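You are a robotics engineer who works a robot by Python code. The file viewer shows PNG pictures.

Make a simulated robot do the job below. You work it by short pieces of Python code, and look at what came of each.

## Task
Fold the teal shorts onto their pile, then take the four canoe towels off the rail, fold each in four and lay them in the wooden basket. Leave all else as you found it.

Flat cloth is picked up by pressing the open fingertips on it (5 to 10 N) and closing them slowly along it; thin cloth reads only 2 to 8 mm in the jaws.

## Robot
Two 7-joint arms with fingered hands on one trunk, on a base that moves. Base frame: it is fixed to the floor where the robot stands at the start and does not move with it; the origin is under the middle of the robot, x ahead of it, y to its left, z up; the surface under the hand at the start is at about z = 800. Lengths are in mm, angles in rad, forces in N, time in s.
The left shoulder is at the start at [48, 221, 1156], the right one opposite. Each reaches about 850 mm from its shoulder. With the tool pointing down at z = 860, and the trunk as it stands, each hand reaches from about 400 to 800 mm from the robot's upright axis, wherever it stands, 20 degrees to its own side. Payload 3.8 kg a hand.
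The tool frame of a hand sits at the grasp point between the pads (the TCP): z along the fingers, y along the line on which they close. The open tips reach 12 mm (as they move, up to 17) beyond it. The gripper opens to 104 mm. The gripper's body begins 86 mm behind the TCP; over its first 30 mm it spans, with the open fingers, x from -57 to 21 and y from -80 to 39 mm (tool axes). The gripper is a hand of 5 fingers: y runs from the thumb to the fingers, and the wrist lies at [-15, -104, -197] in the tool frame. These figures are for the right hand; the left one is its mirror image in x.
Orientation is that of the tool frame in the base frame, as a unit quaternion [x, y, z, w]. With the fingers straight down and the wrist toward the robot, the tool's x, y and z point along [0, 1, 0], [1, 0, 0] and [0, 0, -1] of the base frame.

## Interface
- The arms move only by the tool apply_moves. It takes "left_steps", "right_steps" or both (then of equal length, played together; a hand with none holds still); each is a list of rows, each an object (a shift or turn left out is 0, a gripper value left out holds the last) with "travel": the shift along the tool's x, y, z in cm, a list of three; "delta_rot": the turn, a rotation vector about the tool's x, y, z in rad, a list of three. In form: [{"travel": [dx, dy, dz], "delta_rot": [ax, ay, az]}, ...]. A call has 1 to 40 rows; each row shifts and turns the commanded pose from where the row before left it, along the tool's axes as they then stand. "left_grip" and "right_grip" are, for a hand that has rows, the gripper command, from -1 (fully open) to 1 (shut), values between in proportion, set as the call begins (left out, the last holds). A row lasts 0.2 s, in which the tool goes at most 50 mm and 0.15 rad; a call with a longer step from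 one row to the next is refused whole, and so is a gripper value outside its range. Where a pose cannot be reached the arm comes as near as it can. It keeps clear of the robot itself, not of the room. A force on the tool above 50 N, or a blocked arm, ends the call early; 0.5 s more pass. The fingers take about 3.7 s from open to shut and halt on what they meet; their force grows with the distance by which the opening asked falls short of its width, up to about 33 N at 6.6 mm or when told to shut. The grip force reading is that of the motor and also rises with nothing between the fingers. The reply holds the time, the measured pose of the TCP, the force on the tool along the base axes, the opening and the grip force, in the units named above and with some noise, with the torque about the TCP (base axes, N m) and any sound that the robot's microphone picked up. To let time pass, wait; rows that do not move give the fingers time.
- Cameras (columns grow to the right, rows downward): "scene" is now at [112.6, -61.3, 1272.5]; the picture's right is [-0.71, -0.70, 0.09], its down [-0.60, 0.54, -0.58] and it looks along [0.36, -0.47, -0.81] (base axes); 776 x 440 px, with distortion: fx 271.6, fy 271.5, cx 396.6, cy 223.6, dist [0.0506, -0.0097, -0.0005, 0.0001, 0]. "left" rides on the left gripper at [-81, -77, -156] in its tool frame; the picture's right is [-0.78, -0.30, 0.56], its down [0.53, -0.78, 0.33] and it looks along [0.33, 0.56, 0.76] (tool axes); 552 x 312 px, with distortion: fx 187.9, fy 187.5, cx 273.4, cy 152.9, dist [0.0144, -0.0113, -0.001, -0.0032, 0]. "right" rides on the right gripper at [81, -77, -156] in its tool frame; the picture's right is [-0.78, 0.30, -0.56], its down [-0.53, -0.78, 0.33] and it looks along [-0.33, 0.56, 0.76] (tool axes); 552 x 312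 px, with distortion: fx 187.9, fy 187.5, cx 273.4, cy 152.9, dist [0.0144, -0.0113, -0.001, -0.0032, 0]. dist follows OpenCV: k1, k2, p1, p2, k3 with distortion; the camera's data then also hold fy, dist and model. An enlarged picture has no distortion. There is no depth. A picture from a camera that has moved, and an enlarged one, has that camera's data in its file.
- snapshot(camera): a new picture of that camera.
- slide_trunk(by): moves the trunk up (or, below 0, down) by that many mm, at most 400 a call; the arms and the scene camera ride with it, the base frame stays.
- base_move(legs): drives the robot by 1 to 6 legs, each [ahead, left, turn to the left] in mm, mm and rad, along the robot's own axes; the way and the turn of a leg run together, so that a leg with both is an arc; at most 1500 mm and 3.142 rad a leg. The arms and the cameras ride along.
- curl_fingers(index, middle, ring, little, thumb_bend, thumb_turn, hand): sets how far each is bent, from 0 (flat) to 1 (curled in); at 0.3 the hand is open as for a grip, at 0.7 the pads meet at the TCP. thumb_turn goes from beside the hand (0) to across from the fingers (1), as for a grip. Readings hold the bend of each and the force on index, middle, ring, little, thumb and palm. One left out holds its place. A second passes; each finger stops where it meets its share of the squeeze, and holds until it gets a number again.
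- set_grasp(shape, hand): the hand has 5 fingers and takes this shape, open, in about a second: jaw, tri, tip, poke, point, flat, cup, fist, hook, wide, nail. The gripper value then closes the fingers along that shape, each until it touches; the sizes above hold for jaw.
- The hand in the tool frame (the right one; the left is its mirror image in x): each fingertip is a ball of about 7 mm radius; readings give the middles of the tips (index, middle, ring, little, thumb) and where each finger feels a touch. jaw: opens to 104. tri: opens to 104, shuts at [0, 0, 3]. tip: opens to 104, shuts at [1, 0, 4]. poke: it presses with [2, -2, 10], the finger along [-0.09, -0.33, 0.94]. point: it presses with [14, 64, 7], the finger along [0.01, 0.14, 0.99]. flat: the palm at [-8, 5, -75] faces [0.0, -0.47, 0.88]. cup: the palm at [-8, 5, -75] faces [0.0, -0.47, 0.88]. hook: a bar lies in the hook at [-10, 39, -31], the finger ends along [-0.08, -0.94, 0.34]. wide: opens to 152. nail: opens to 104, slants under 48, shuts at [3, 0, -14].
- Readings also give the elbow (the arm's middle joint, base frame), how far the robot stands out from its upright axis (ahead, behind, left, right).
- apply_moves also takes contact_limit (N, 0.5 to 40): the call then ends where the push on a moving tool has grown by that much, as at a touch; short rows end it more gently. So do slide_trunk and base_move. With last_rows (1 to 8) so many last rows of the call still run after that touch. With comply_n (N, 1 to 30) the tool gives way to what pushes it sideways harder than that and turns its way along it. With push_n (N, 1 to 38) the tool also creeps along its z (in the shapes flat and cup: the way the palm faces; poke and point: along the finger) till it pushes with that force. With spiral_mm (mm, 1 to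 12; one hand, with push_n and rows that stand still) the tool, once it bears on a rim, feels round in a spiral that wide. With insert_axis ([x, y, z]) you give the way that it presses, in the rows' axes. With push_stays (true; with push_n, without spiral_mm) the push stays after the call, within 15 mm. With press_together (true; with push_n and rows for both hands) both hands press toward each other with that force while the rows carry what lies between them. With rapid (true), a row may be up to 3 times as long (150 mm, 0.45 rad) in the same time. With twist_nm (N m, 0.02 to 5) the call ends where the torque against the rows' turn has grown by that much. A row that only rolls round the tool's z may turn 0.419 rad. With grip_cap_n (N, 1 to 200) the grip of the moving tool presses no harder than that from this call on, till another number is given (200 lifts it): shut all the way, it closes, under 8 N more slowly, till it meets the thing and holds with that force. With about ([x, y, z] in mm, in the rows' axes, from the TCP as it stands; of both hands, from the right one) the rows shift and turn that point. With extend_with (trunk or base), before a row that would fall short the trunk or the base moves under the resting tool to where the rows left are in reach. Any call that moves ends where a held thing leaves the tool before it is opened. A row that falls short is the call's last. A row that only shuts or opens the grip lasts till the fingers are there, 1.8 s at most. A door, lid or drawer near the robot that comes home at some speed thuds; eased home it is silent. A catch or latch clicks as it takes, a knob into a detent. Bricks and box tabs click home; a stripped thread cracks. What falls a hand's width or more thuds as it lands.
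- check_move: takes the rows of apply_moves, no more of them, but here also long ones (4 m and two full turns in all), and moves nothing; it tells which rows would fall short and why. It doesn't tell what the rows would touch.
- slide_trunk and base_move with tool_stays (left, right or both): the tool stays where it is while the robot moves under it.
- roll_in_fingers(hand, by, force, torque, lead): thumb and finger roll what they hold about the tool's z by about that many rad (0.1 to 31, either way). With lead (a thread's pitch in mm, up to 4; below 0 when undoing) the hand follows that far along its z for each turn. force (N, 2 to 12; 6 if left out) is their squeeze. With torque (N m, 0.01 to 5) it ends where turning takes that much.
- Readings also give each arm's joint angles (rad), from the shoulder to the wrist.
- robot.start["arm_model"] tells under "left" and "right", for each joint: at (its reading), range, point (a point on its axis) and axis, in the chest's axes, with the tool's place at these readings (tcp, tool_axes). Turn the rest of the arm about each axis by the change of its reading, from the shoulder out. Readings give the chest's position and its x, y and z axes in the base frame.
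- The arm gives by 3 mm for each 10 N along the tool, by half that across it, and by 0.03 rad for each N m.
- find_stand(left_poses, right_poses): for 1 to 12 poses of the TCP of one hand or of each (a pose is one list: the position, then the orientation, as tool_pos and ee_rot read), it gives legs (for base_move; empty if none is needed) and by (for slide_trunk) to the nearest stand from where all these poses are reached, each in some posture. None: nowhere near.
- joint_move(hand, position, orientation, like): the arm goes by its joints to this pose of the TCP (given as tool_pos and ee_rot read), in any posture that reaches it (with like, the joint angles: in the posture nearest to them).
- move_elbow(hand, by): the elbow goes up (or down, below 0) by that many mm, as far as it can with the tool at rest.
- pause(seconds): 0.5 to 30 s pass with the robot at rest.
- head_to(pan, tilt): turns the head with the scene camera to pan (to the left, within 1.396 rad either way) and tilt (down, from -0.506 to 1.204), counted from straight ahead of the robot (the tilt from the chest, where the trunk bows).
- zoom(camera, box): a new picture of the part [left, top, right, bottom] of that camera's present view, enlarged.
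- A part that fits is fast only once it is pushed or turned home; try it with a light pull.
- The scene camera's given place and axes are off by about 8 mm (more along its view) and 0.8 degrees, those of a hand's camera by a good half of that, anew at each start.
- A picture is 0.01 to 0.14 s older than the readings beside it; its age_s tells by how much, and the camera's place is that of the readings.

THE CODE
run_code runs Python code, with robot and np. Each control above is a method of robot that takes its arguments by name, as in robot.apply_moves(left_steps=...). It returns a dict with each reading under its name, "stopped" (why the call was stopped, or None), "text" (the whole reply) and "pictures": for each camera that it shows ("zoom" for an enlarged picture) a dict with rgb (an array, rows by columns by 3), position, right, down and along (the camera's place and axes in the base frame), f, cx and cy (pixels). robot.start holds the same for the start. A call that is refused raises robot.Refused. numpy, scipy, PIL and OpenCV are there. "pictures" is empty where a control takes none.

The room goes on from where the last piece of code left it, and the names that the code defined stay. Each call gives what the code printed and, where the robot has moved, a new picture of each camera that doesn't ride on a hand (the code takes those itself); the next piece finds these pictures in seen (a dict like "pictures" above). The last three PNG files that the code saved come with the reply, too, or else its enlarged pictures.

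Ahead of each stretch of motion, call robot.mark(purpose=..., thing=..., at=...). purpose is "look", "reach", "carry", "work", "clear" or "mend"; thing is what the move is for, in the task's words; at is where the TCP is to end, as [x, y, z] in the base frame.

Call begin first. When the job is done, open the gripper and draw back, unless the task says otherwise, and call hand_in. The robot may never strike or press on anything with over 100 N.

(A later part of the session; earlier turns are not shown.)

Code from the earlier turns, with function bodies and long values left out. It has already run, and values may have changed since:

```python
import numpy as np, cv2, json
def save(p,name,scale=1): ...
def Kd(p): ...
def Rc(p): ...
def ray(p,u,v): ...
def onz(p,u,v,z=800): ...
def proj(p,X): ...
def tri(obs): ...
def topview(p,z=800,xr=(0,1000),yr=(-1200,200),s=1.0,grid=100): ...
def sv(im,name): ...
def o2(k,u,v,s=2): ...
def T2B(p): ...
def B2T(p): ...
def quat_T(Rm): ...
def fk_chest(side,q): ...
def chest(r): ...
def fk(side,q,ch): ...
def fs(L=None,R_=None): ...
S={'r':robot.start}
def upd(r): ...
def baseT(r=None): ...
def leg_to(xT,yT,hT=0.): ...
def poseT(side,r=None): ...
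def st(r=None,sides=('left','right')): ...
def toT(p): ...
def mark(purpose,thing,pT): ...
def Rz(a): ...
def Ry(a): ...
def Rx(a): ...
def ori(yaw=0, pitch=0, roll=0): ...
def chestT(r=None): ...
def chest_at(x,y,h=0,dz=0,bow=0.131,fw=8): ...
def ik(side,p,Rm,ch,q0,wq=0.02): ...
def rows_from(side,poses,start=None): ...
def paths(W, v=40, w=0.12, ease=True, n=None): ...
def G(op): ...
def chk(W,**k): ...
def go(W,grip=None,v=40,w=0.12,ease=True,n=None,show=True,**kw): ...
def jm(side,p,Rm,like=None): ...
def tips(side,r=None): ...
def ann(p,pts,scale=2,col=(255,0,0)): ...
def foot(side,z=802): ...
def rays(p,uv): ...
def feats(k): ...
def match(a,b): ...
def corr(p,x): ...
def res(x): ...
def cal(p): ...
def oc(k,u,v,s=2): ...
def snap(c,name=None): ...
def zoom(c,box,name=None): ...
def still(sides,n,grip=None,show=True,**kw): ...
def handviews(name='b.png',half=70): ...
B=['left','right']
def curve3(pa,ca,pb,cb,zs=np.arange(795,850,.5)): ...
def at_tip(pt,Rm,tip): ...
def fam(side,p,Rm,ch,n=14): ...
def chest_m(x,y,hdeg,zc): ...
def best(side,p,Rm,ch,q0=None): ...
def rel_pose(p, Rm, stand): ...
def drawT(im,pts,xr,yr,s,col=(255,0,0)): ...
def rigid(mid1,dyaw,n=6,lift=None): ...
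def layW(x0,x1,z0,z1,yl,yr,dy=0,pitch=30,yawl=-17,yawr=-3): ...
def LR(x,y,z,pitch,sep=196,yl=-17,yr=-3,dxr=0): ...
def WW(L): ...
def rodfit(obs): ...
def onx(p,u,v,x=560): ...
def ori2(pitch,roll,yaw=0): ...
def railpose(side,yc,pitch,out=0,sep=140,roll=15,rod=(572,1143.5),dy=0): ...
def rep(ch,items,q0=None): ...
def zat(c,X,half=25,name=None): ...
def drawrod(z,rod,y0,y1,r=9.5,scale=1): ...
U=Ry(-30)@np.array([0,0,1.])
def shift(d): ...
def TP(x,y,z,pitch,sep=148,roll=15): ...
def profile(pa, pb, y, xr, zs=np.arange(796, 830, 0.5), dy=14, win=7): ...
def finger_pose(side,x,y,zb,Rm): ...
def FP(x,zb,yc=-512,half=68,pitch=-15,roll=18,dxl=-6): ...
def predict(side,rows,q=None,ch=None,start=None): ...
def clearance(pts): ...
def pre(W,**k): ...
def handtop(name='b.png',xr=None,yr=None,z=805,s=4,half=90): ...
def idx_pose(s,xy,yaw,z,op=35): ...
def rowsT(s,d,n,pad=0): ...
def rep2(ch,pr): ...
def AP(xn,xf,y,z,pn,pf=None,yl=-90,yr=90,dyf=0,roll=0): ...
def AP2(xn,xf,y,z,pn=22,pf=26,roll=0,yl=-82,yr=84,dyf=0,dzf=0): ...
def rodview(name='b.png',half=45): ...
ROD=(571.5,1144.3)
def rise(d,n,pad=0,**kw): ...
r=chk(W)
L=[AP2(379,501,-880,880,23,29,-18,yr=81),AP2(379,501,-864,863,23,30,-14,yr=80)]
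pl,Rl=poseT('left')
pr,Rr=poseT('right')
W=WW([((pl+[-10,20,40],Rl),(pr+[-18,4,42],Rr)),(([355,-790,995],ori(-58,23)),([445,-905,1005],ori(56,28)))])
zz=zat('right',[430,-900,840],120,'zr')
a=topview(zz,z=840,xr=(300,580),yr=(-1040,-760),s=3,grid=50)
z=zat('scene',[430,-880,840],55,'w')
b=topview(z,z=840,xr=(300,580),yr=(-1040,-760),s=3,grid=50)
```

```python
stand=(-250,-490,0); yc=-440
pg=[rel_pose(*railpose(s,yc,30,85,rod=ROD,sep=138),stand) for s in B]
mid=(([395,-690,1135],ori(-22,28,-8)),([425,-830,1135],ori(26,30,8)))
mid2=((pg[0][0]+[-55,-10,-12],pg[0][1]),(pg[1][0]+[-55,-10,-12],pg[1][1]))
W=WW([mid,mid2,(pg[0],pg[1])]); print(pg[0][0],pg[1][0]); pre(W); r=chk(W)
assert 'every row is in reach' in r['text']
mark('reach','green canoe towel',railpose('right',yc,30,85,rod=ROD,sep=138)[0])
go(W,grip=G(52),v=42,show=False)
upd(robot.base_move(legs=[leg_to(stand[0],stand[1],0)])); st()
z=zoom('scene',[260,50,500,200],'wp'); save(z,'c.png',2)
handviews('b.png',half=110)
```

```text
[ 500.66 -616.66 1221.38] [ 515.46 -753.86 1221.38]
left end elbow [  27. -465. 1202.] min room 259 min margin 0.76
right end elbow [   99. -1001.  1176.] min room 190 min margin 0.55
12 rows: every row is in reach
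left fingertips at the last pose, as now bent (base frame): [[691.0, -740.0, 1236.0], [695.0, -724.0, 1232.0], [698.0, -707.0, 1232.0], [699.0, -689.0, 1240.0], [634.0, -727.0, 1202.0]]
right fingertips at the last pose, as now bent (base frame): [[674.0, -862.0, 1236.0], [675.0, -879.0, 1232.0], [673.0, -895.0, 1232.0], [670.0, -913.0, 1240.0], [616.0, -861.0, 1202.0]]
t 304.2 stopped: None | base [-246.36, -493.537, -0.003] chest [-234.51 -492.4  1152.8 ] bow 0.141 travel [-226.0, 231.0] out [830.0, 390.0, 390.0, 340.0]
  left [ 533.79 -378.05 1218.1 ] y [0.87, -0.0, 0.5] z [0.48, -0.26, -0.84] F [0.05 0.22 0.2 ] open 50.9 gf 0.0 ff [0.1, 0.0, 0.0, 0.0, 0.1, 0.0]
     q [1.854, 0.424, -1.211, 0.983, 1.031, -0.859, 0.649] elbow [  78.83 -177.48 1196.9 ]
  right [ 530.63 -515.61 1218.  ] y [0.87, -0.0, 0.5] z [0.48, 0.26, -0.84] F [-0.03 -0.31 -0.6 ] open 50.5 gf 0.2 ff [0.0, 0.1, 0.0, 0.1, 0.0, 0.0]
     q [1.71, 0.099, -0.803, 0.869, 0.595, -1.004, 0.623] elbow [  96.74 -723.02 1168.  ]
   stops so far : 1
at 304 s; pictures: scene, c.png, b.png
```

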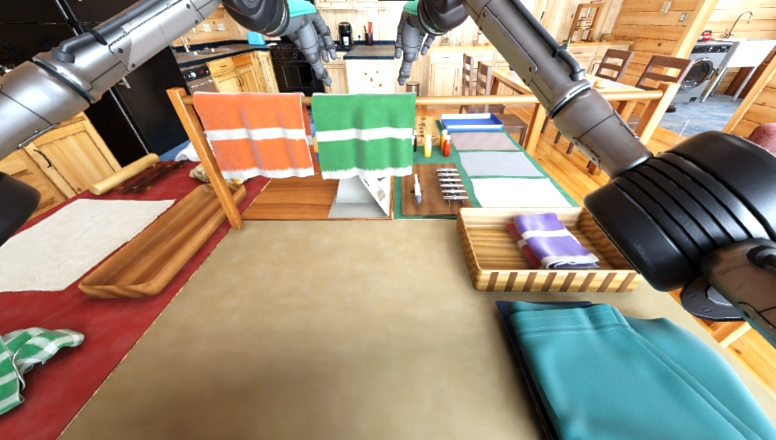

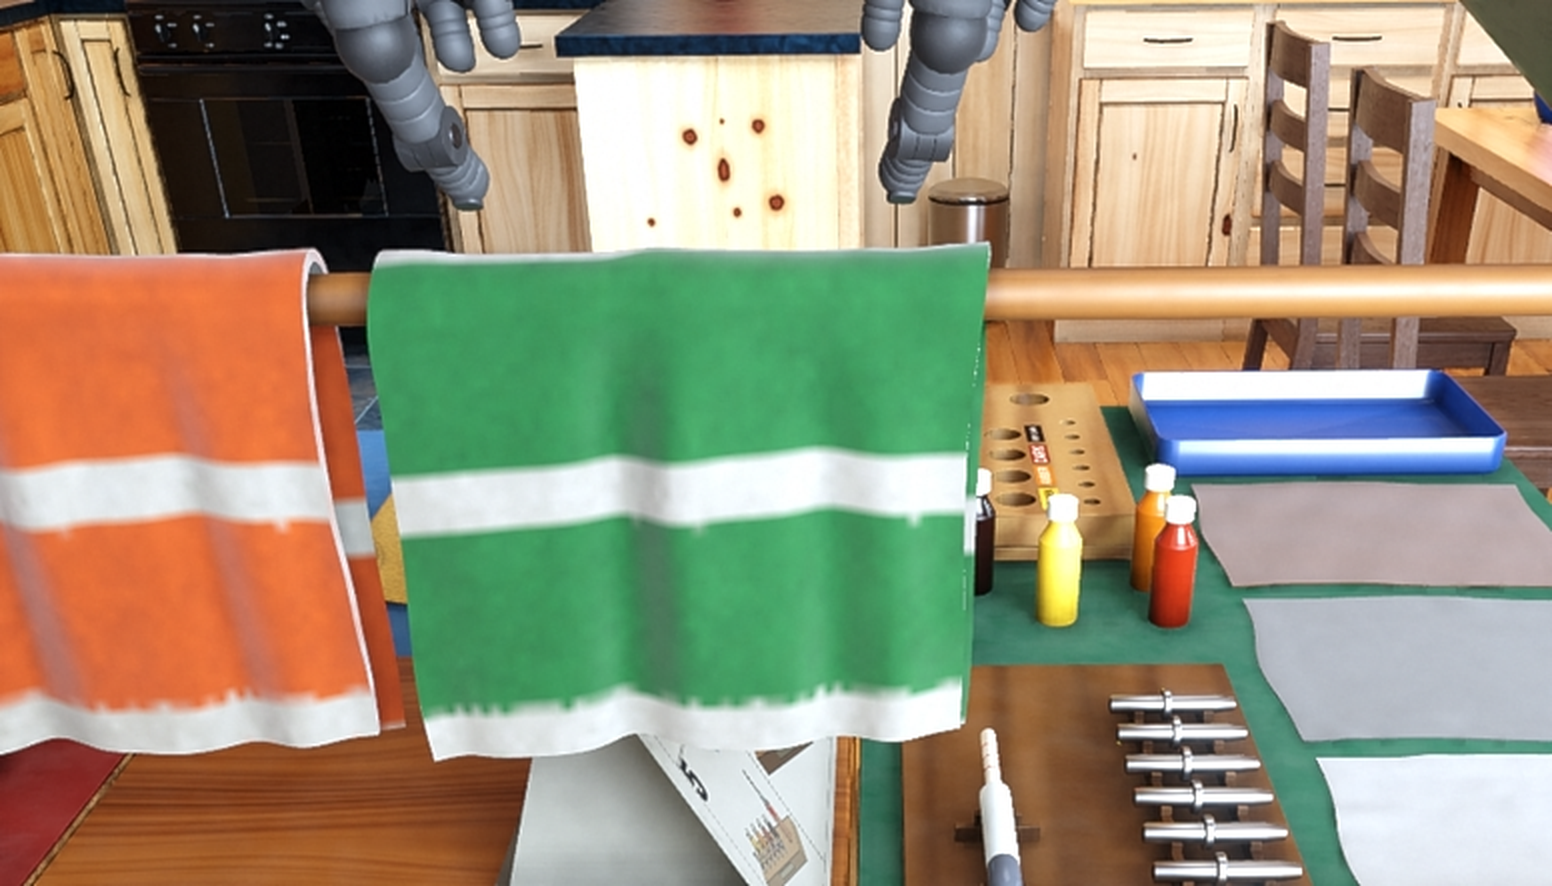

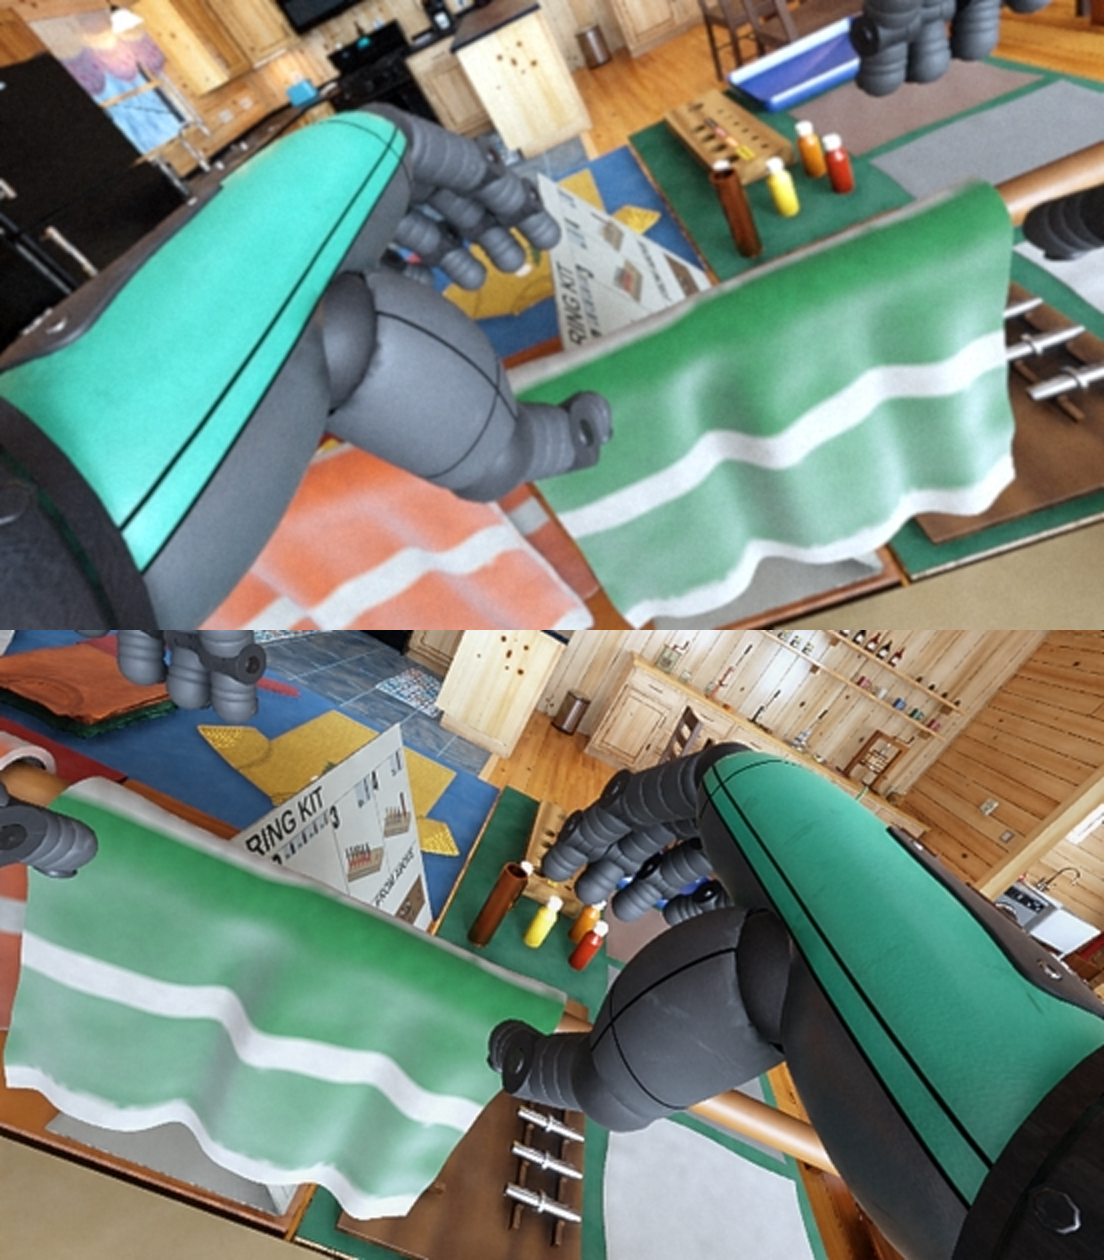

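```python
print('ends',onx(*oc('wp',378,253),570),onx(*oc('wp',990,243),570))
print('rod top/bot',onx(*oc('wp',1050,268),571),onx(*oc('wp',1050,319),571),onx(*oc('wp',345,273),571),onx(*oc('wp',345,323),571))
print('corner tri',tri([oc('wp',378,253),oc('hright',82,779-630)]), tri([oc('wp',990,243),oc('hleft',982,178),oc('hright',566,994-630)]))
print('orange right end',onx(*oc('wp',315,249),570))
```

```text
ends [ 570.   -327.29 1162.15] [ 570.   -550.73 1163.68]
rod top/bot [ 571.   -573.28 1154.81] [ 571.   -574.32 1137.04] [ 571.   -313.65 1155.27] [ 571.   -310.19 1137.92]
corner tri (array([ 574.35, -325.22, 1161.96]), [1.1223072104994882, 1.1223072104993765]) (array([ 576.33, -550.35, 1162.96]), [1.0002310414048383, 1.9642615830535812, 2.6483778648048366])
orange right end [ 570.   -304.66 1163.68]
at 304 s; pictures: none, as the robot has not moved
```

```python
ROD=(574,1145.2); yc=-438.5
W={s:[railpose(s,yc,30,35,rod=ROD,sep=138),railpose(s,yc,30,-1.5,rod=ROD,sep=138)] for s in B}
pre(W); r=chk(W)
assert 'every row is in reach' in r['text']
mark('reach','green canoe towel',W['right'][-1][0])
go(W,v=20,show=False)
still(B,9,grip=1.0,grip_cap_n=4)
ok=all(10<S['r'][s+'_opening']<24 and np.linalg.norm(S['r'][s+'_wrist_force'])<10 for s in B)
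if ok:
    mark('work','green canoe towel: pinch the crest',poseT('right')[0]+U*20)
    rise(18,12,1)
print(tips('left').round(0),tips('right').round(0))
handviews('b.png',half=60)
z=zoom('scene',[295,60,435,140],'wp'); save(z,'c.png',2)
```

```text
left end elbow [  89. -198. 1170.] min room 301 min margin 0.75
right end elbow [  96. -688. 1160.] min room 227 min margin 0.39
4 rows: every row is in reach
left fingertips at the last pose, as now bent (base frame): [[811.0, -516.0, 1165.0], [817.0, -501.0, 1162.0], [822.0, -484.0, 1161.0], [824.0, -467.0, 1169.0], [757.0, -497.0, 1131.0]]
right fingertips at the last pose, as now bent (base frame): [[784.0, -637.0, 1165.0], [783.0, -654.0, 1162.0], [779.0, -670.0, 1161.0], [774.0, -687.0, 1170.0], [727.0, -630.0, 1131.0]]
t 310.6 stopped: None | base [-246.36, -493.537, -0.003] chest [-233.69 -493.24 1152.8 ] bow 0.142 travel [-226.0, 231.0] out [860.0, 390.0, 380.0, 340.0]
  left [ 569.67 -369.01 1152.7 ] y [0.86, -0.0, 0.5] z [0.49, -0.26, -0.83] F [ 2.38 -0.06  3.2 ] open 20.5 gf 4.0 ff [0.0, 0.0, 0.0, 0.1, 0.0, 0.1]
     q [1.751, 0.365, -1.199, 0.834, 1.025, -0.709, 0.557] elbow [  87.62 -193.91 1169.  ]
  right [ 571.77 -507.08 1153.  ] y [0.86, 0.0, 0.51] z [0.49, 0.26, -0.83] F [ 8.39 -0.29  5.  ] open 11.4 gf 4.0 ff [0.1, 0.1, 0.1, 0.1, 0.1, 0.0]
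     q [1.681, -0.009, -0.808, 0.604, 0.576, -0.777, 0.552] elbow [  96.5  -691.34 1159.1 ]
   left_mean force : [2.8, -0.52, 2.74]
   right_mean force : [5.07, -1.52, 3.19]
   left joints allow a turn about the tool's z of : [0.349, -0.873]
   right joints allow a turn about the tool's z of : [0.349, -0.349]
   stops so far : 1
t 313.4 stopped: None | base [-246.457, -493.56, -0.003] chest [-234.54 -493.13 1152.9 ] bow 0.141 travel [-226.0, 231.0] out [840.0, 390.0, 380.0, 340.0]
  left [ 560.26 -368.75 1166.4 ] y [0.87, -0.0, 0.5] z [0.48, -0.26, -0.84] F [0.15 0.24 0.2 ] open 18.6 gf 4.2 ff [0.1, 0.0, 0.0, 0.1, 0.1, 0.0]
     q [1.765, 0.389, -1.19, 0.885, 1.014, -0.752, 0.583] elbow [  85.21 -187.59 1173.1 ]
  right [ 561.77 -506.04 1165.8 ] y [0.86, -0.0, 0.5] z [0.49, 0.26, -0.84] F [ 0.43 -0.52 -0.2 ] open 9.9 gf 3.9 ff [0.0, 0.1, 0.0, 0.0, 0.0, 0.0]
     q [1.677, 0.016, -0.805, 0.681, 0.56, -0.838, 0.586] elbow [  97.   -698.31 1157.9 ]
   left joints allow a turn about the tool's z of : [0.524, -0.873]
   right joints allow a turn about the tool's z of : [0.524, -0.349]
   stops so far : 1
[[ 574. -375. 1172.]
 [ 579. -359. 1171.]
 [ 582. -342. 1171.]
 [ 574. -324. 1174.]
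 [ 553. -369. 1161.]] [[ 570. -500. 1168.]
 [ 572. -516. 1165.]
 [ 577. -533. 1165.]
 [ 569. -551. 1170.]
 [ 551. -506. 1158.]]
at 315 s; pictures: scene, b.png, c.png
```

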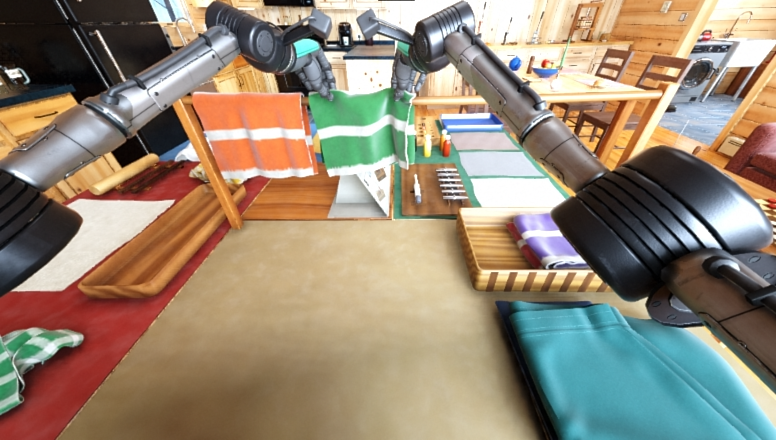

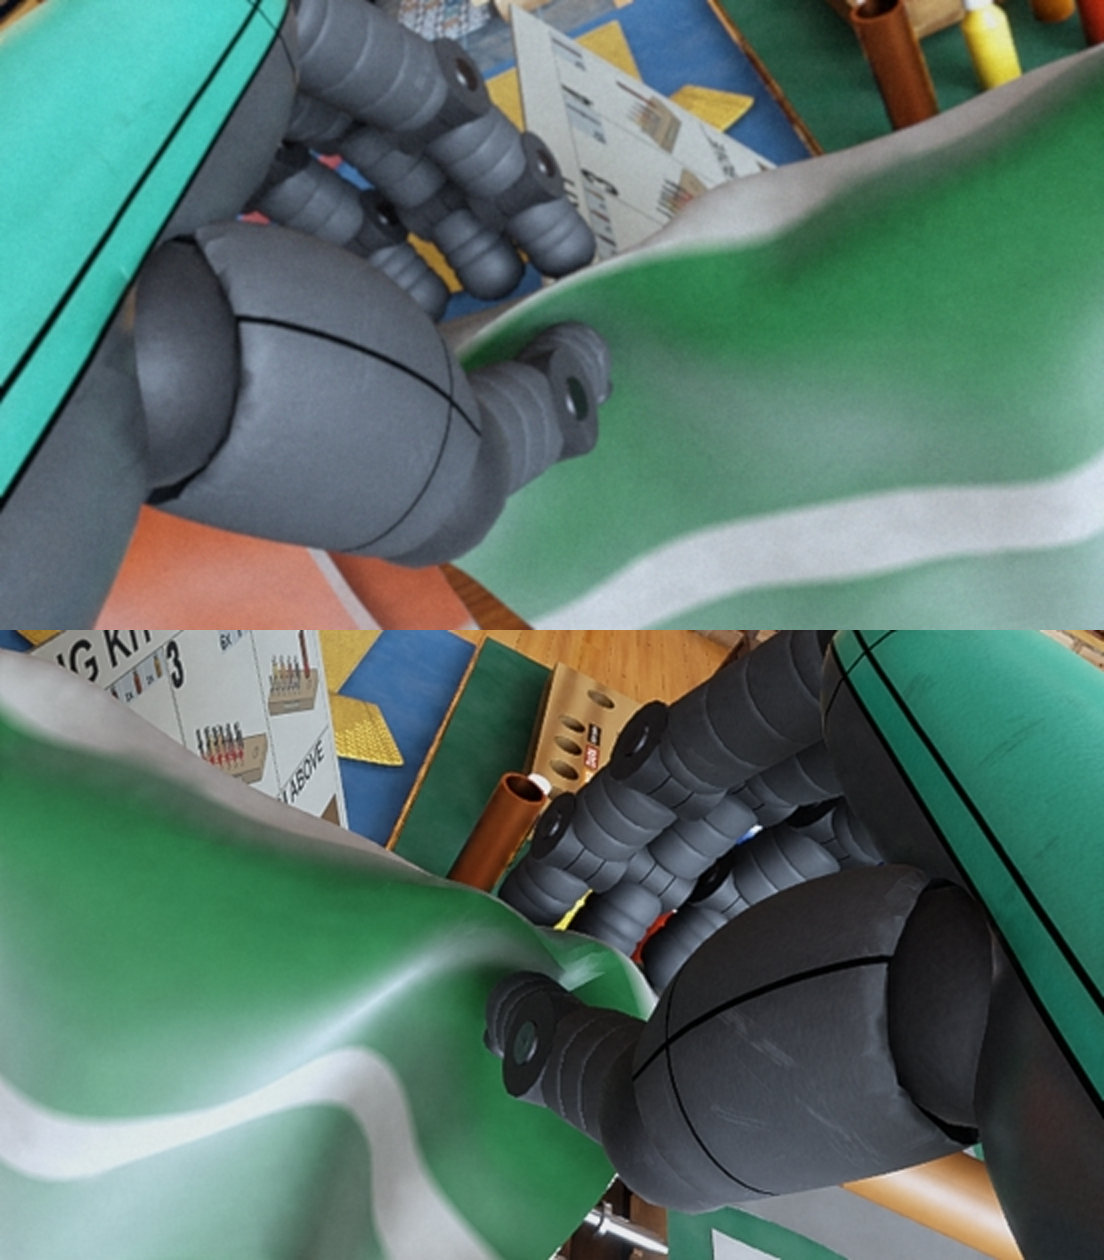

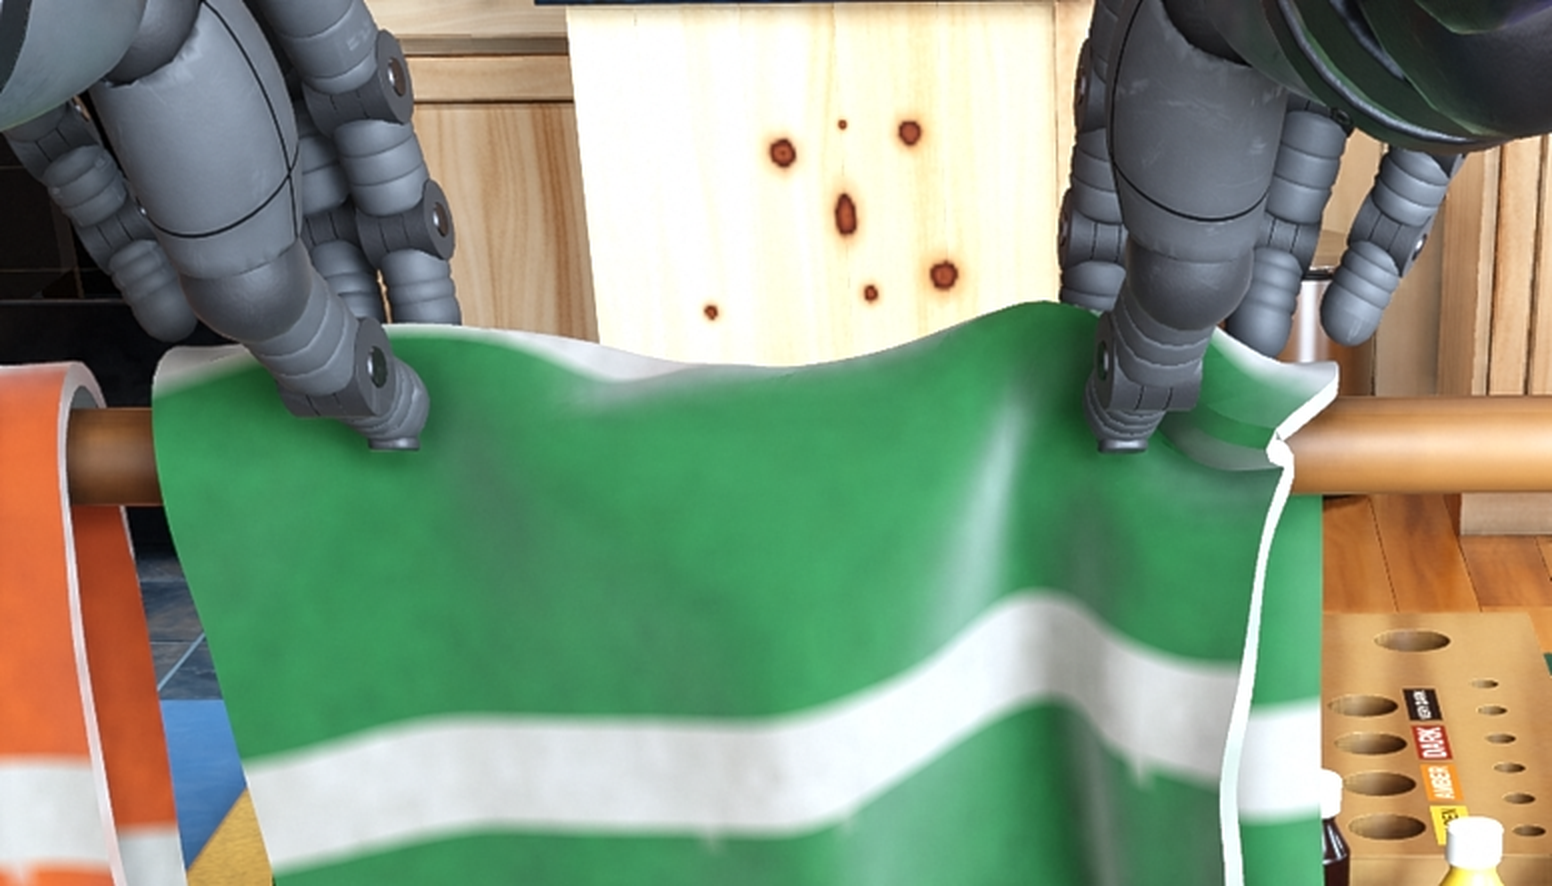

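```python
still(B,3,grip=1.0,grip_cap_n=22,show=False)
rise(16,5,0)
print(tips('left').round(0),tips('right').round(0))
handviews('b.png',half=60)
z=zoom('scene',[295,55,435,135],'wp'); save(z,'c.png',2)
```

```text
t 317.5 stopped: None | base [-246.457, -493.56, -0.003] chest [-234.64 -493.15 1152.9 ] bow 0.141 travel [-226.0, 231.0] out [840.0, 390.0, 390.0, 340.0]
  left [ 552.25 -369.19 1179.8 ] y [0.87, -0.0, 0.5] z [0.48, -0.26, -0.84] F [ 0.02 -0.1   0.2 ] open 11.0 gf 22.5 ff [0.0, 0.1, 0.0, 0.1, 0.0, 0.1]
     q [1.778, 0.408, -1.183, 0.929, 1.007, -0.787, 0.602] elbow [  82.97 -181.96 1178.  ]
  right [ 553.13 -506.01 1180.1 ] y [0.86, -0.0, 0.5] z [0.49, 0.26, -0.84] F [-0.08 -0.53 -0.5 ] open 0.0 gf 21.8 ff [0.1, 0.1, 0.1, 0.0, 0.0, 0.0]
     q [1.679, 0.035, -0.799, 0.742, 0.555, -0.888, 0.602] elbow [  96.45 -704.7  1159.2 ]
   left joints allow a turn about the tool's z of : [0.698, -0.873]
   right joints allow a turn about the tool's z of : [0.524, -0.524]
   stops so far : 1
[[ 565. -375. 1185.]
 [ 567. -359. 1183.]
 [ 569. -343. 1182.]
 [ 562. -325. 1186.]
 [ 551. -370. 1179.]] [[ 559. -496. 1181.]
 [ 564. -515. 1178.]
 [ 560. -532. 1177.]
 [ 556. -549. 1183.]
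 [ 547. -508. 1175.]]
at 319 s; pictures: scene, b.png, c.png
```

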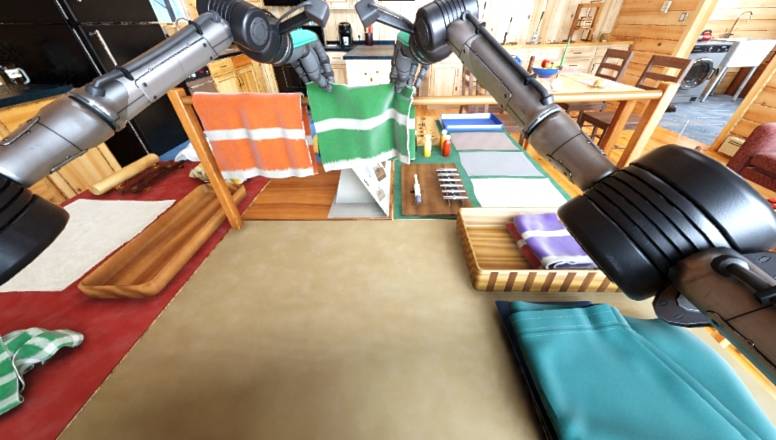

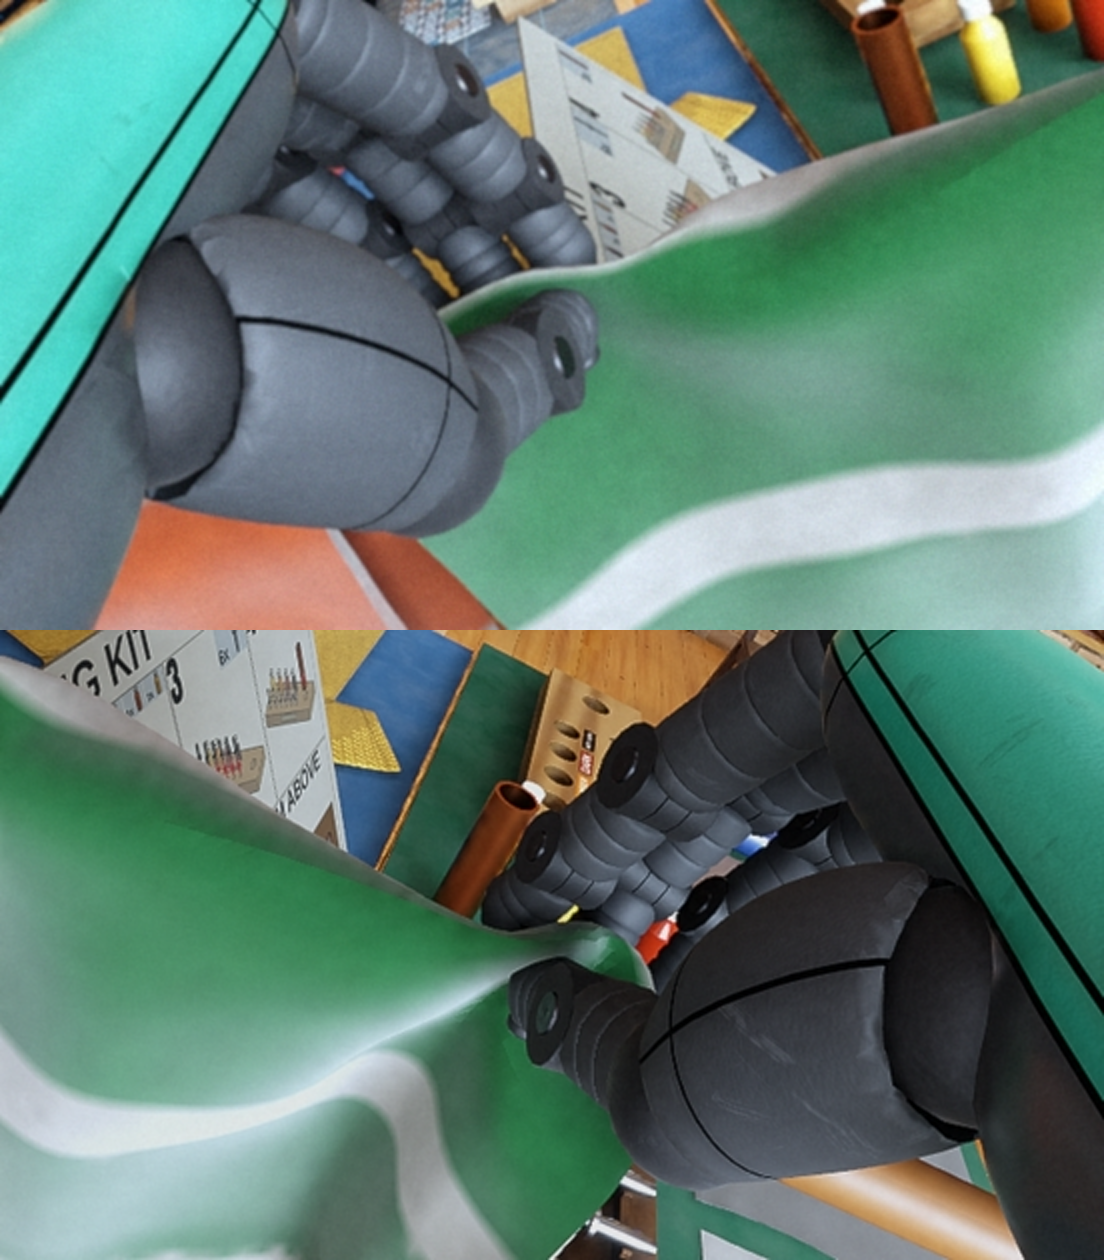

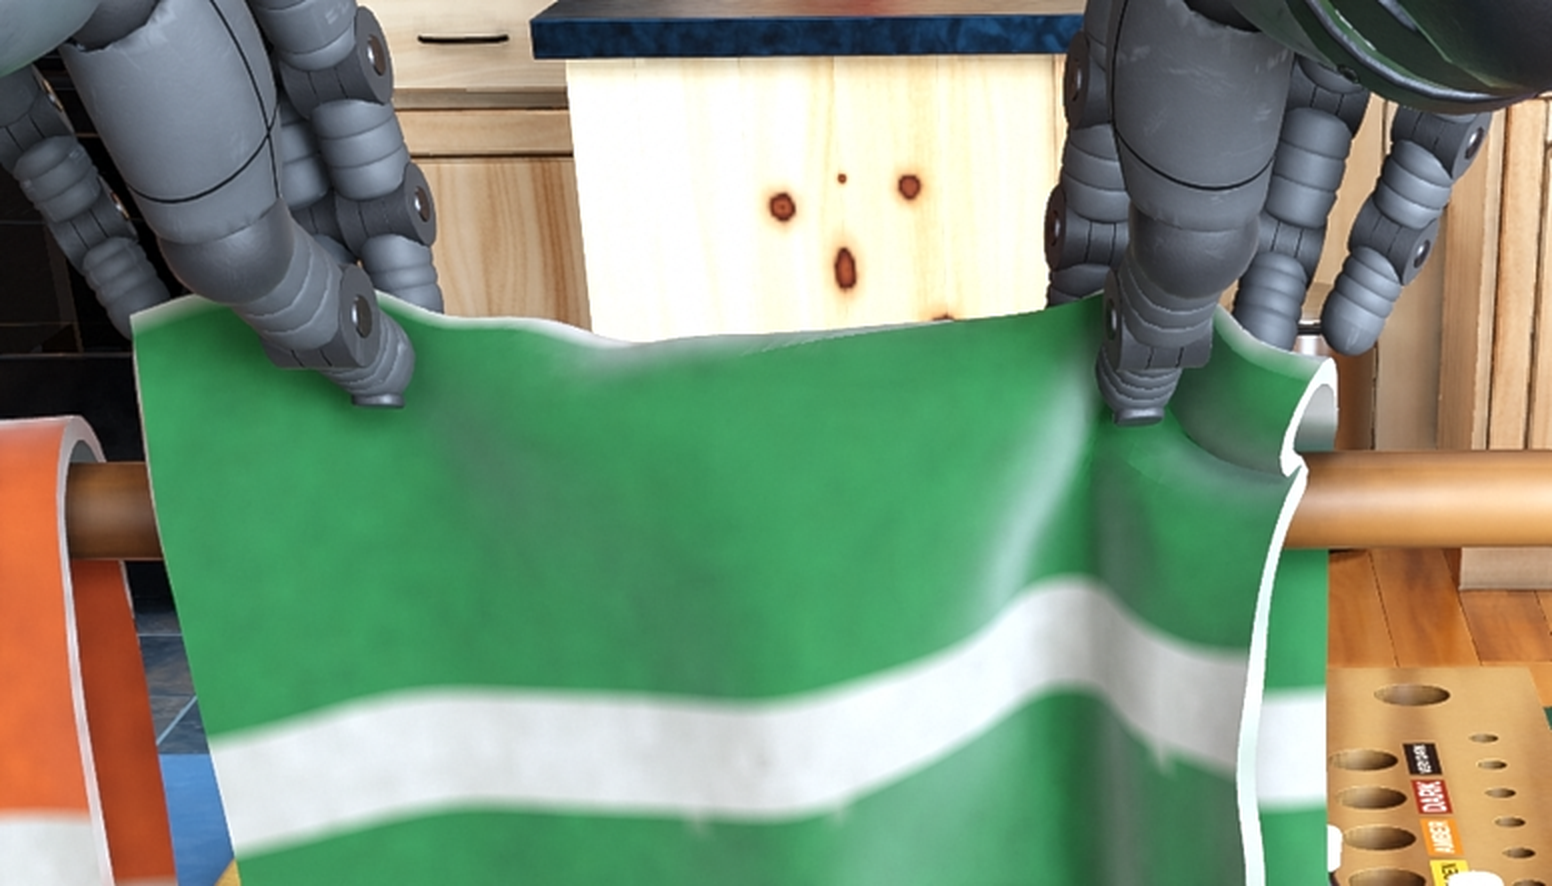

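```python
yc0=-438; yc=-480
L=[TP(532,yc0,1220,32,sep=144),TP(505,yc0,1285,35,sep=146),TP(400,yc0-5,1290,32,sep=146),TP(285,yc+12,1180,14,sep=146),TP(185,yc,1024,-6,sep=146)]
W=WW(L); pre(W); r=chk(W)
assert 'every row is in reach' in r['text']
mark('carry','green canoe towel: off the rail to the table',L[-1][1][0])
go(W,v=36)
z=zoom('scene',[250,220,530,440],'w'); save(z,'a.png',2)
handviews('b.png',half=140)
```

```text
left end elbow [ -11.  -43. 1140.] min room 271 min margin 0.22
right end elbow [  20. -857. 1009.] min room 76 min margin 0.11
16 rows: every row is in reach
left fingertips at the last pose, as now bent (base frame): [[414.0, -461.0, 1021.0], [417.0, -446.0, 1018.0], [422.0, -431.0, 1017.0], [422.0, -413.0, 1024.0], [400.0, -453.0, 1025.0]]
right fingertips at the last pose, as now bent (base frame): [[375.0, -588.0, 1021.0], [373.0, -606.0, 1016.0], [366.0, -622.0, 1018.0], [358.0, -638.0, 1025.0], [360.0, -596.0, 1023.0]]
t 323.1 stopped: None | base [-246.457, -493.56, -0.003] chest [-234.76 -493.07 1152.8 ] bow 0.141 travel [-226.0, 231.0] out [490.0, 390.0, 520.0, 460.0]
  left [ 183.62 -406.91 1024.6 ] y [0.99, 0.0, -0.1] z [-0.1, -0.26, -0.96] F [ 0.14 -0.17  0.  ] open 9.5 gf 21.9 ff [0.0, 0.1, 0.1, 0.0, 0.0, 0.0]
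     q [1.663, 1.009, -1.269, 2.295, 1.257, -1.414, 1.393] elbow [ -14.17  -40.3  1148.1 ]
  right [ 183.9  -553.42 1024.1 ] y [0.99, -0.0, -0.1] z [-0.1, 0.26, -0.96] F [ 0.41 -0.01 -0.5 ] open 0.0 gf 22.7 ff [0.0, 0.0, 0.0, 0.1, 0.0, 0.0]
     q [1.18, 0.695, -0.785, 2.262, 1.002, -1.77, 1.293] elbow [  19.07 -886.18 1045.1 ]
   left joints allow a turn about the tool's z of : [4.014, -2.443]
   right joints allow a turn about the tool's z of : [2.443, -4.014]
   stops so far : 1
at 324 s; pictures: scene, a.png, b.png
```

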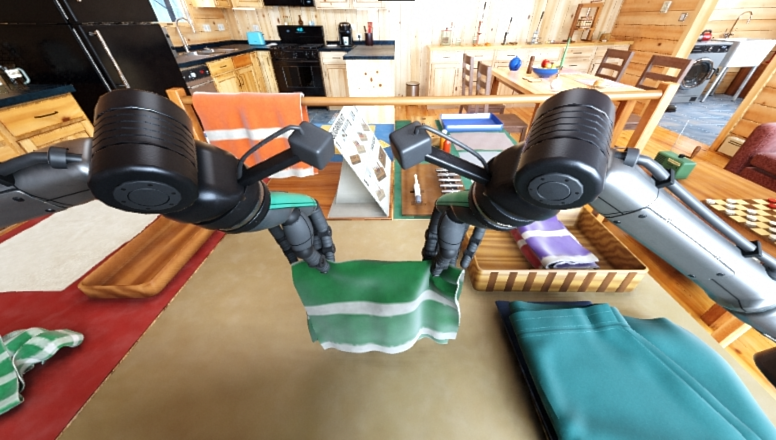

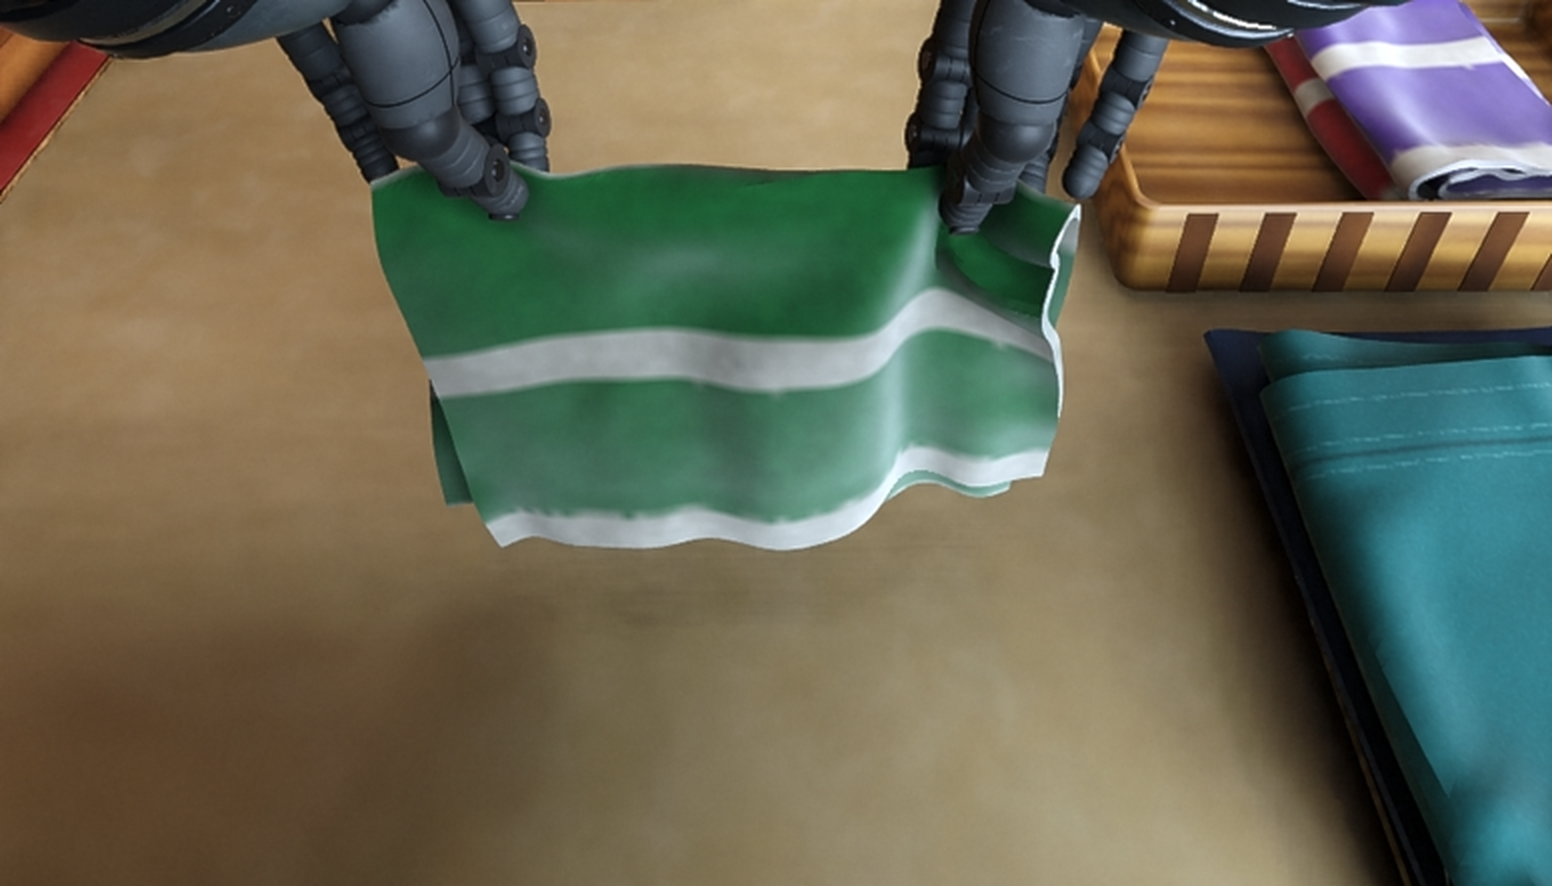

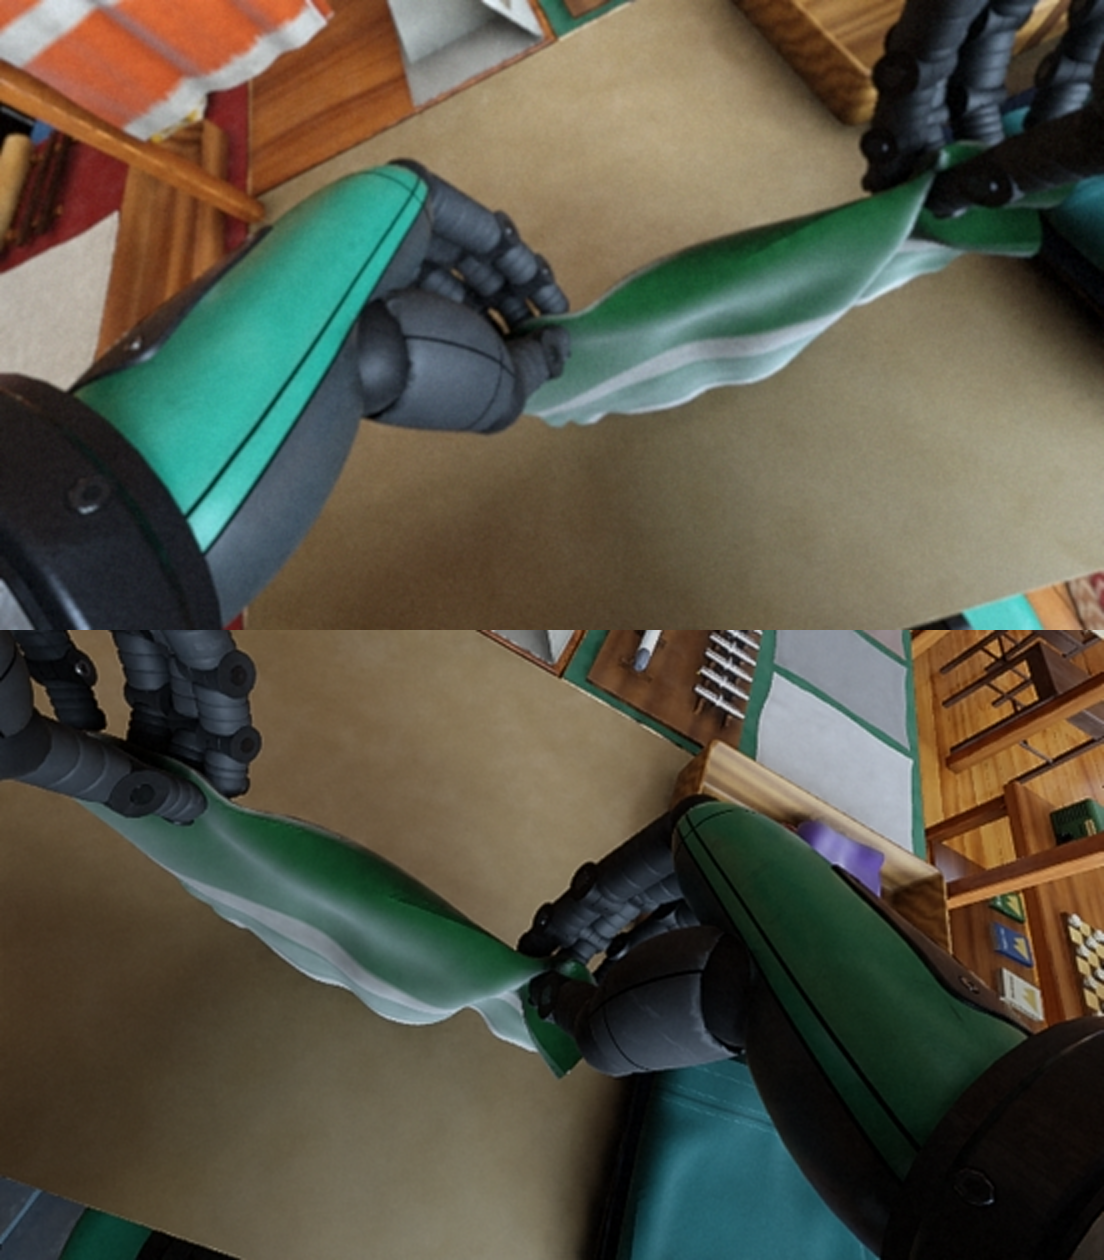

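```python
L=[TP(181,yc,986,-12,sep=146),TP(229,yc,971,-12,sep=146),TP(292,yc,905,-10,sep=146),TP(348,yc,828,-5,sep=146)]
W=WW(L); pre(W); r=chk(W)
o=paths(W,v=22); room=min(clearance(a[1]) for a in predict('right',o['right'])); print(room)
assert 'every row is in reach' in r['text'] and room>35
mark('work','green canoe towel: first fold, lay it on the table',L[-1][1][0])
go(W,v=22)
z=zoom('scene',[250,200,530,420],'w'); save(z,'a.png',2)
handviews('b.png',half=140)
```

```text
left end elbow [  35. -106. 1071.] min room 177 min margin 0.23
right end elbow [  18. -840.  991.] min room 58 min margin 0.26
8 rows: every row is in reach
left fingertips at the last pose, as now bent (base frame): [[572.0, -498.0, 825.0], [575.0, -483.0, 820.0], [582.0, -468.0, 820.0], [581.0, -450.0, 827.0], [559.0, -490.0, 827.0]]
right fingertips at the last pose, as now bent (base frame): [[534.0, -625.0, 826.0], [533.0, -643.0, 820.0], [526.0, -659.0, 823.0], [518.0, -675.0, 829.0], [519.0, -633.0, 826.0]]
58.36713927242522
t 329.7 stopped: None | base [-246.457, -493.56, -0.003] chest [-234.76 -493.07 1152.9 ] bow 0.141 travel [-226.0, 231.0] out [650.0, 390.0, 460.0, 420.0]
  left [ 348.3  -406.58  826.9 ] y [1.0, 0.0, -0.09] z [-0.09, -0.26, -0.96] F [ 0.21 -0.46  1.  ] open 9.1 gf 21.7 ff [0.0, 0.0, 0.1, 0.0, 0.0, 0.1]
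     q [1.372, 0.703, -1.475, 1.59, 0.948, -0.942, 1.129] elbow [  34.25 -107.   1069.  ]
  right [ 348.2  -552.36  828.6 ] y [1.0, 0.0, -0.09] z [-0.09, 0.25, -0.96] F [0.17 0.14 0.4 ] open 0.0 gf 21.5 ff [0.1, 0.0, 0.0, 0.1, 0.0, 0.0]
     q [1.026, 0.52, -0.997, 1.559, 0.71, -1.18, 0.944] elbow [  19.14 -838.81  992.  ]
   left joints allow a turn about the tool's z of : [1.745, -1.92]
   right joints allow a turn about the tool's z of : [1.745, -1.745]
   stops so far : 1
at 330 s; pictures: scene, a.png, b.png
```

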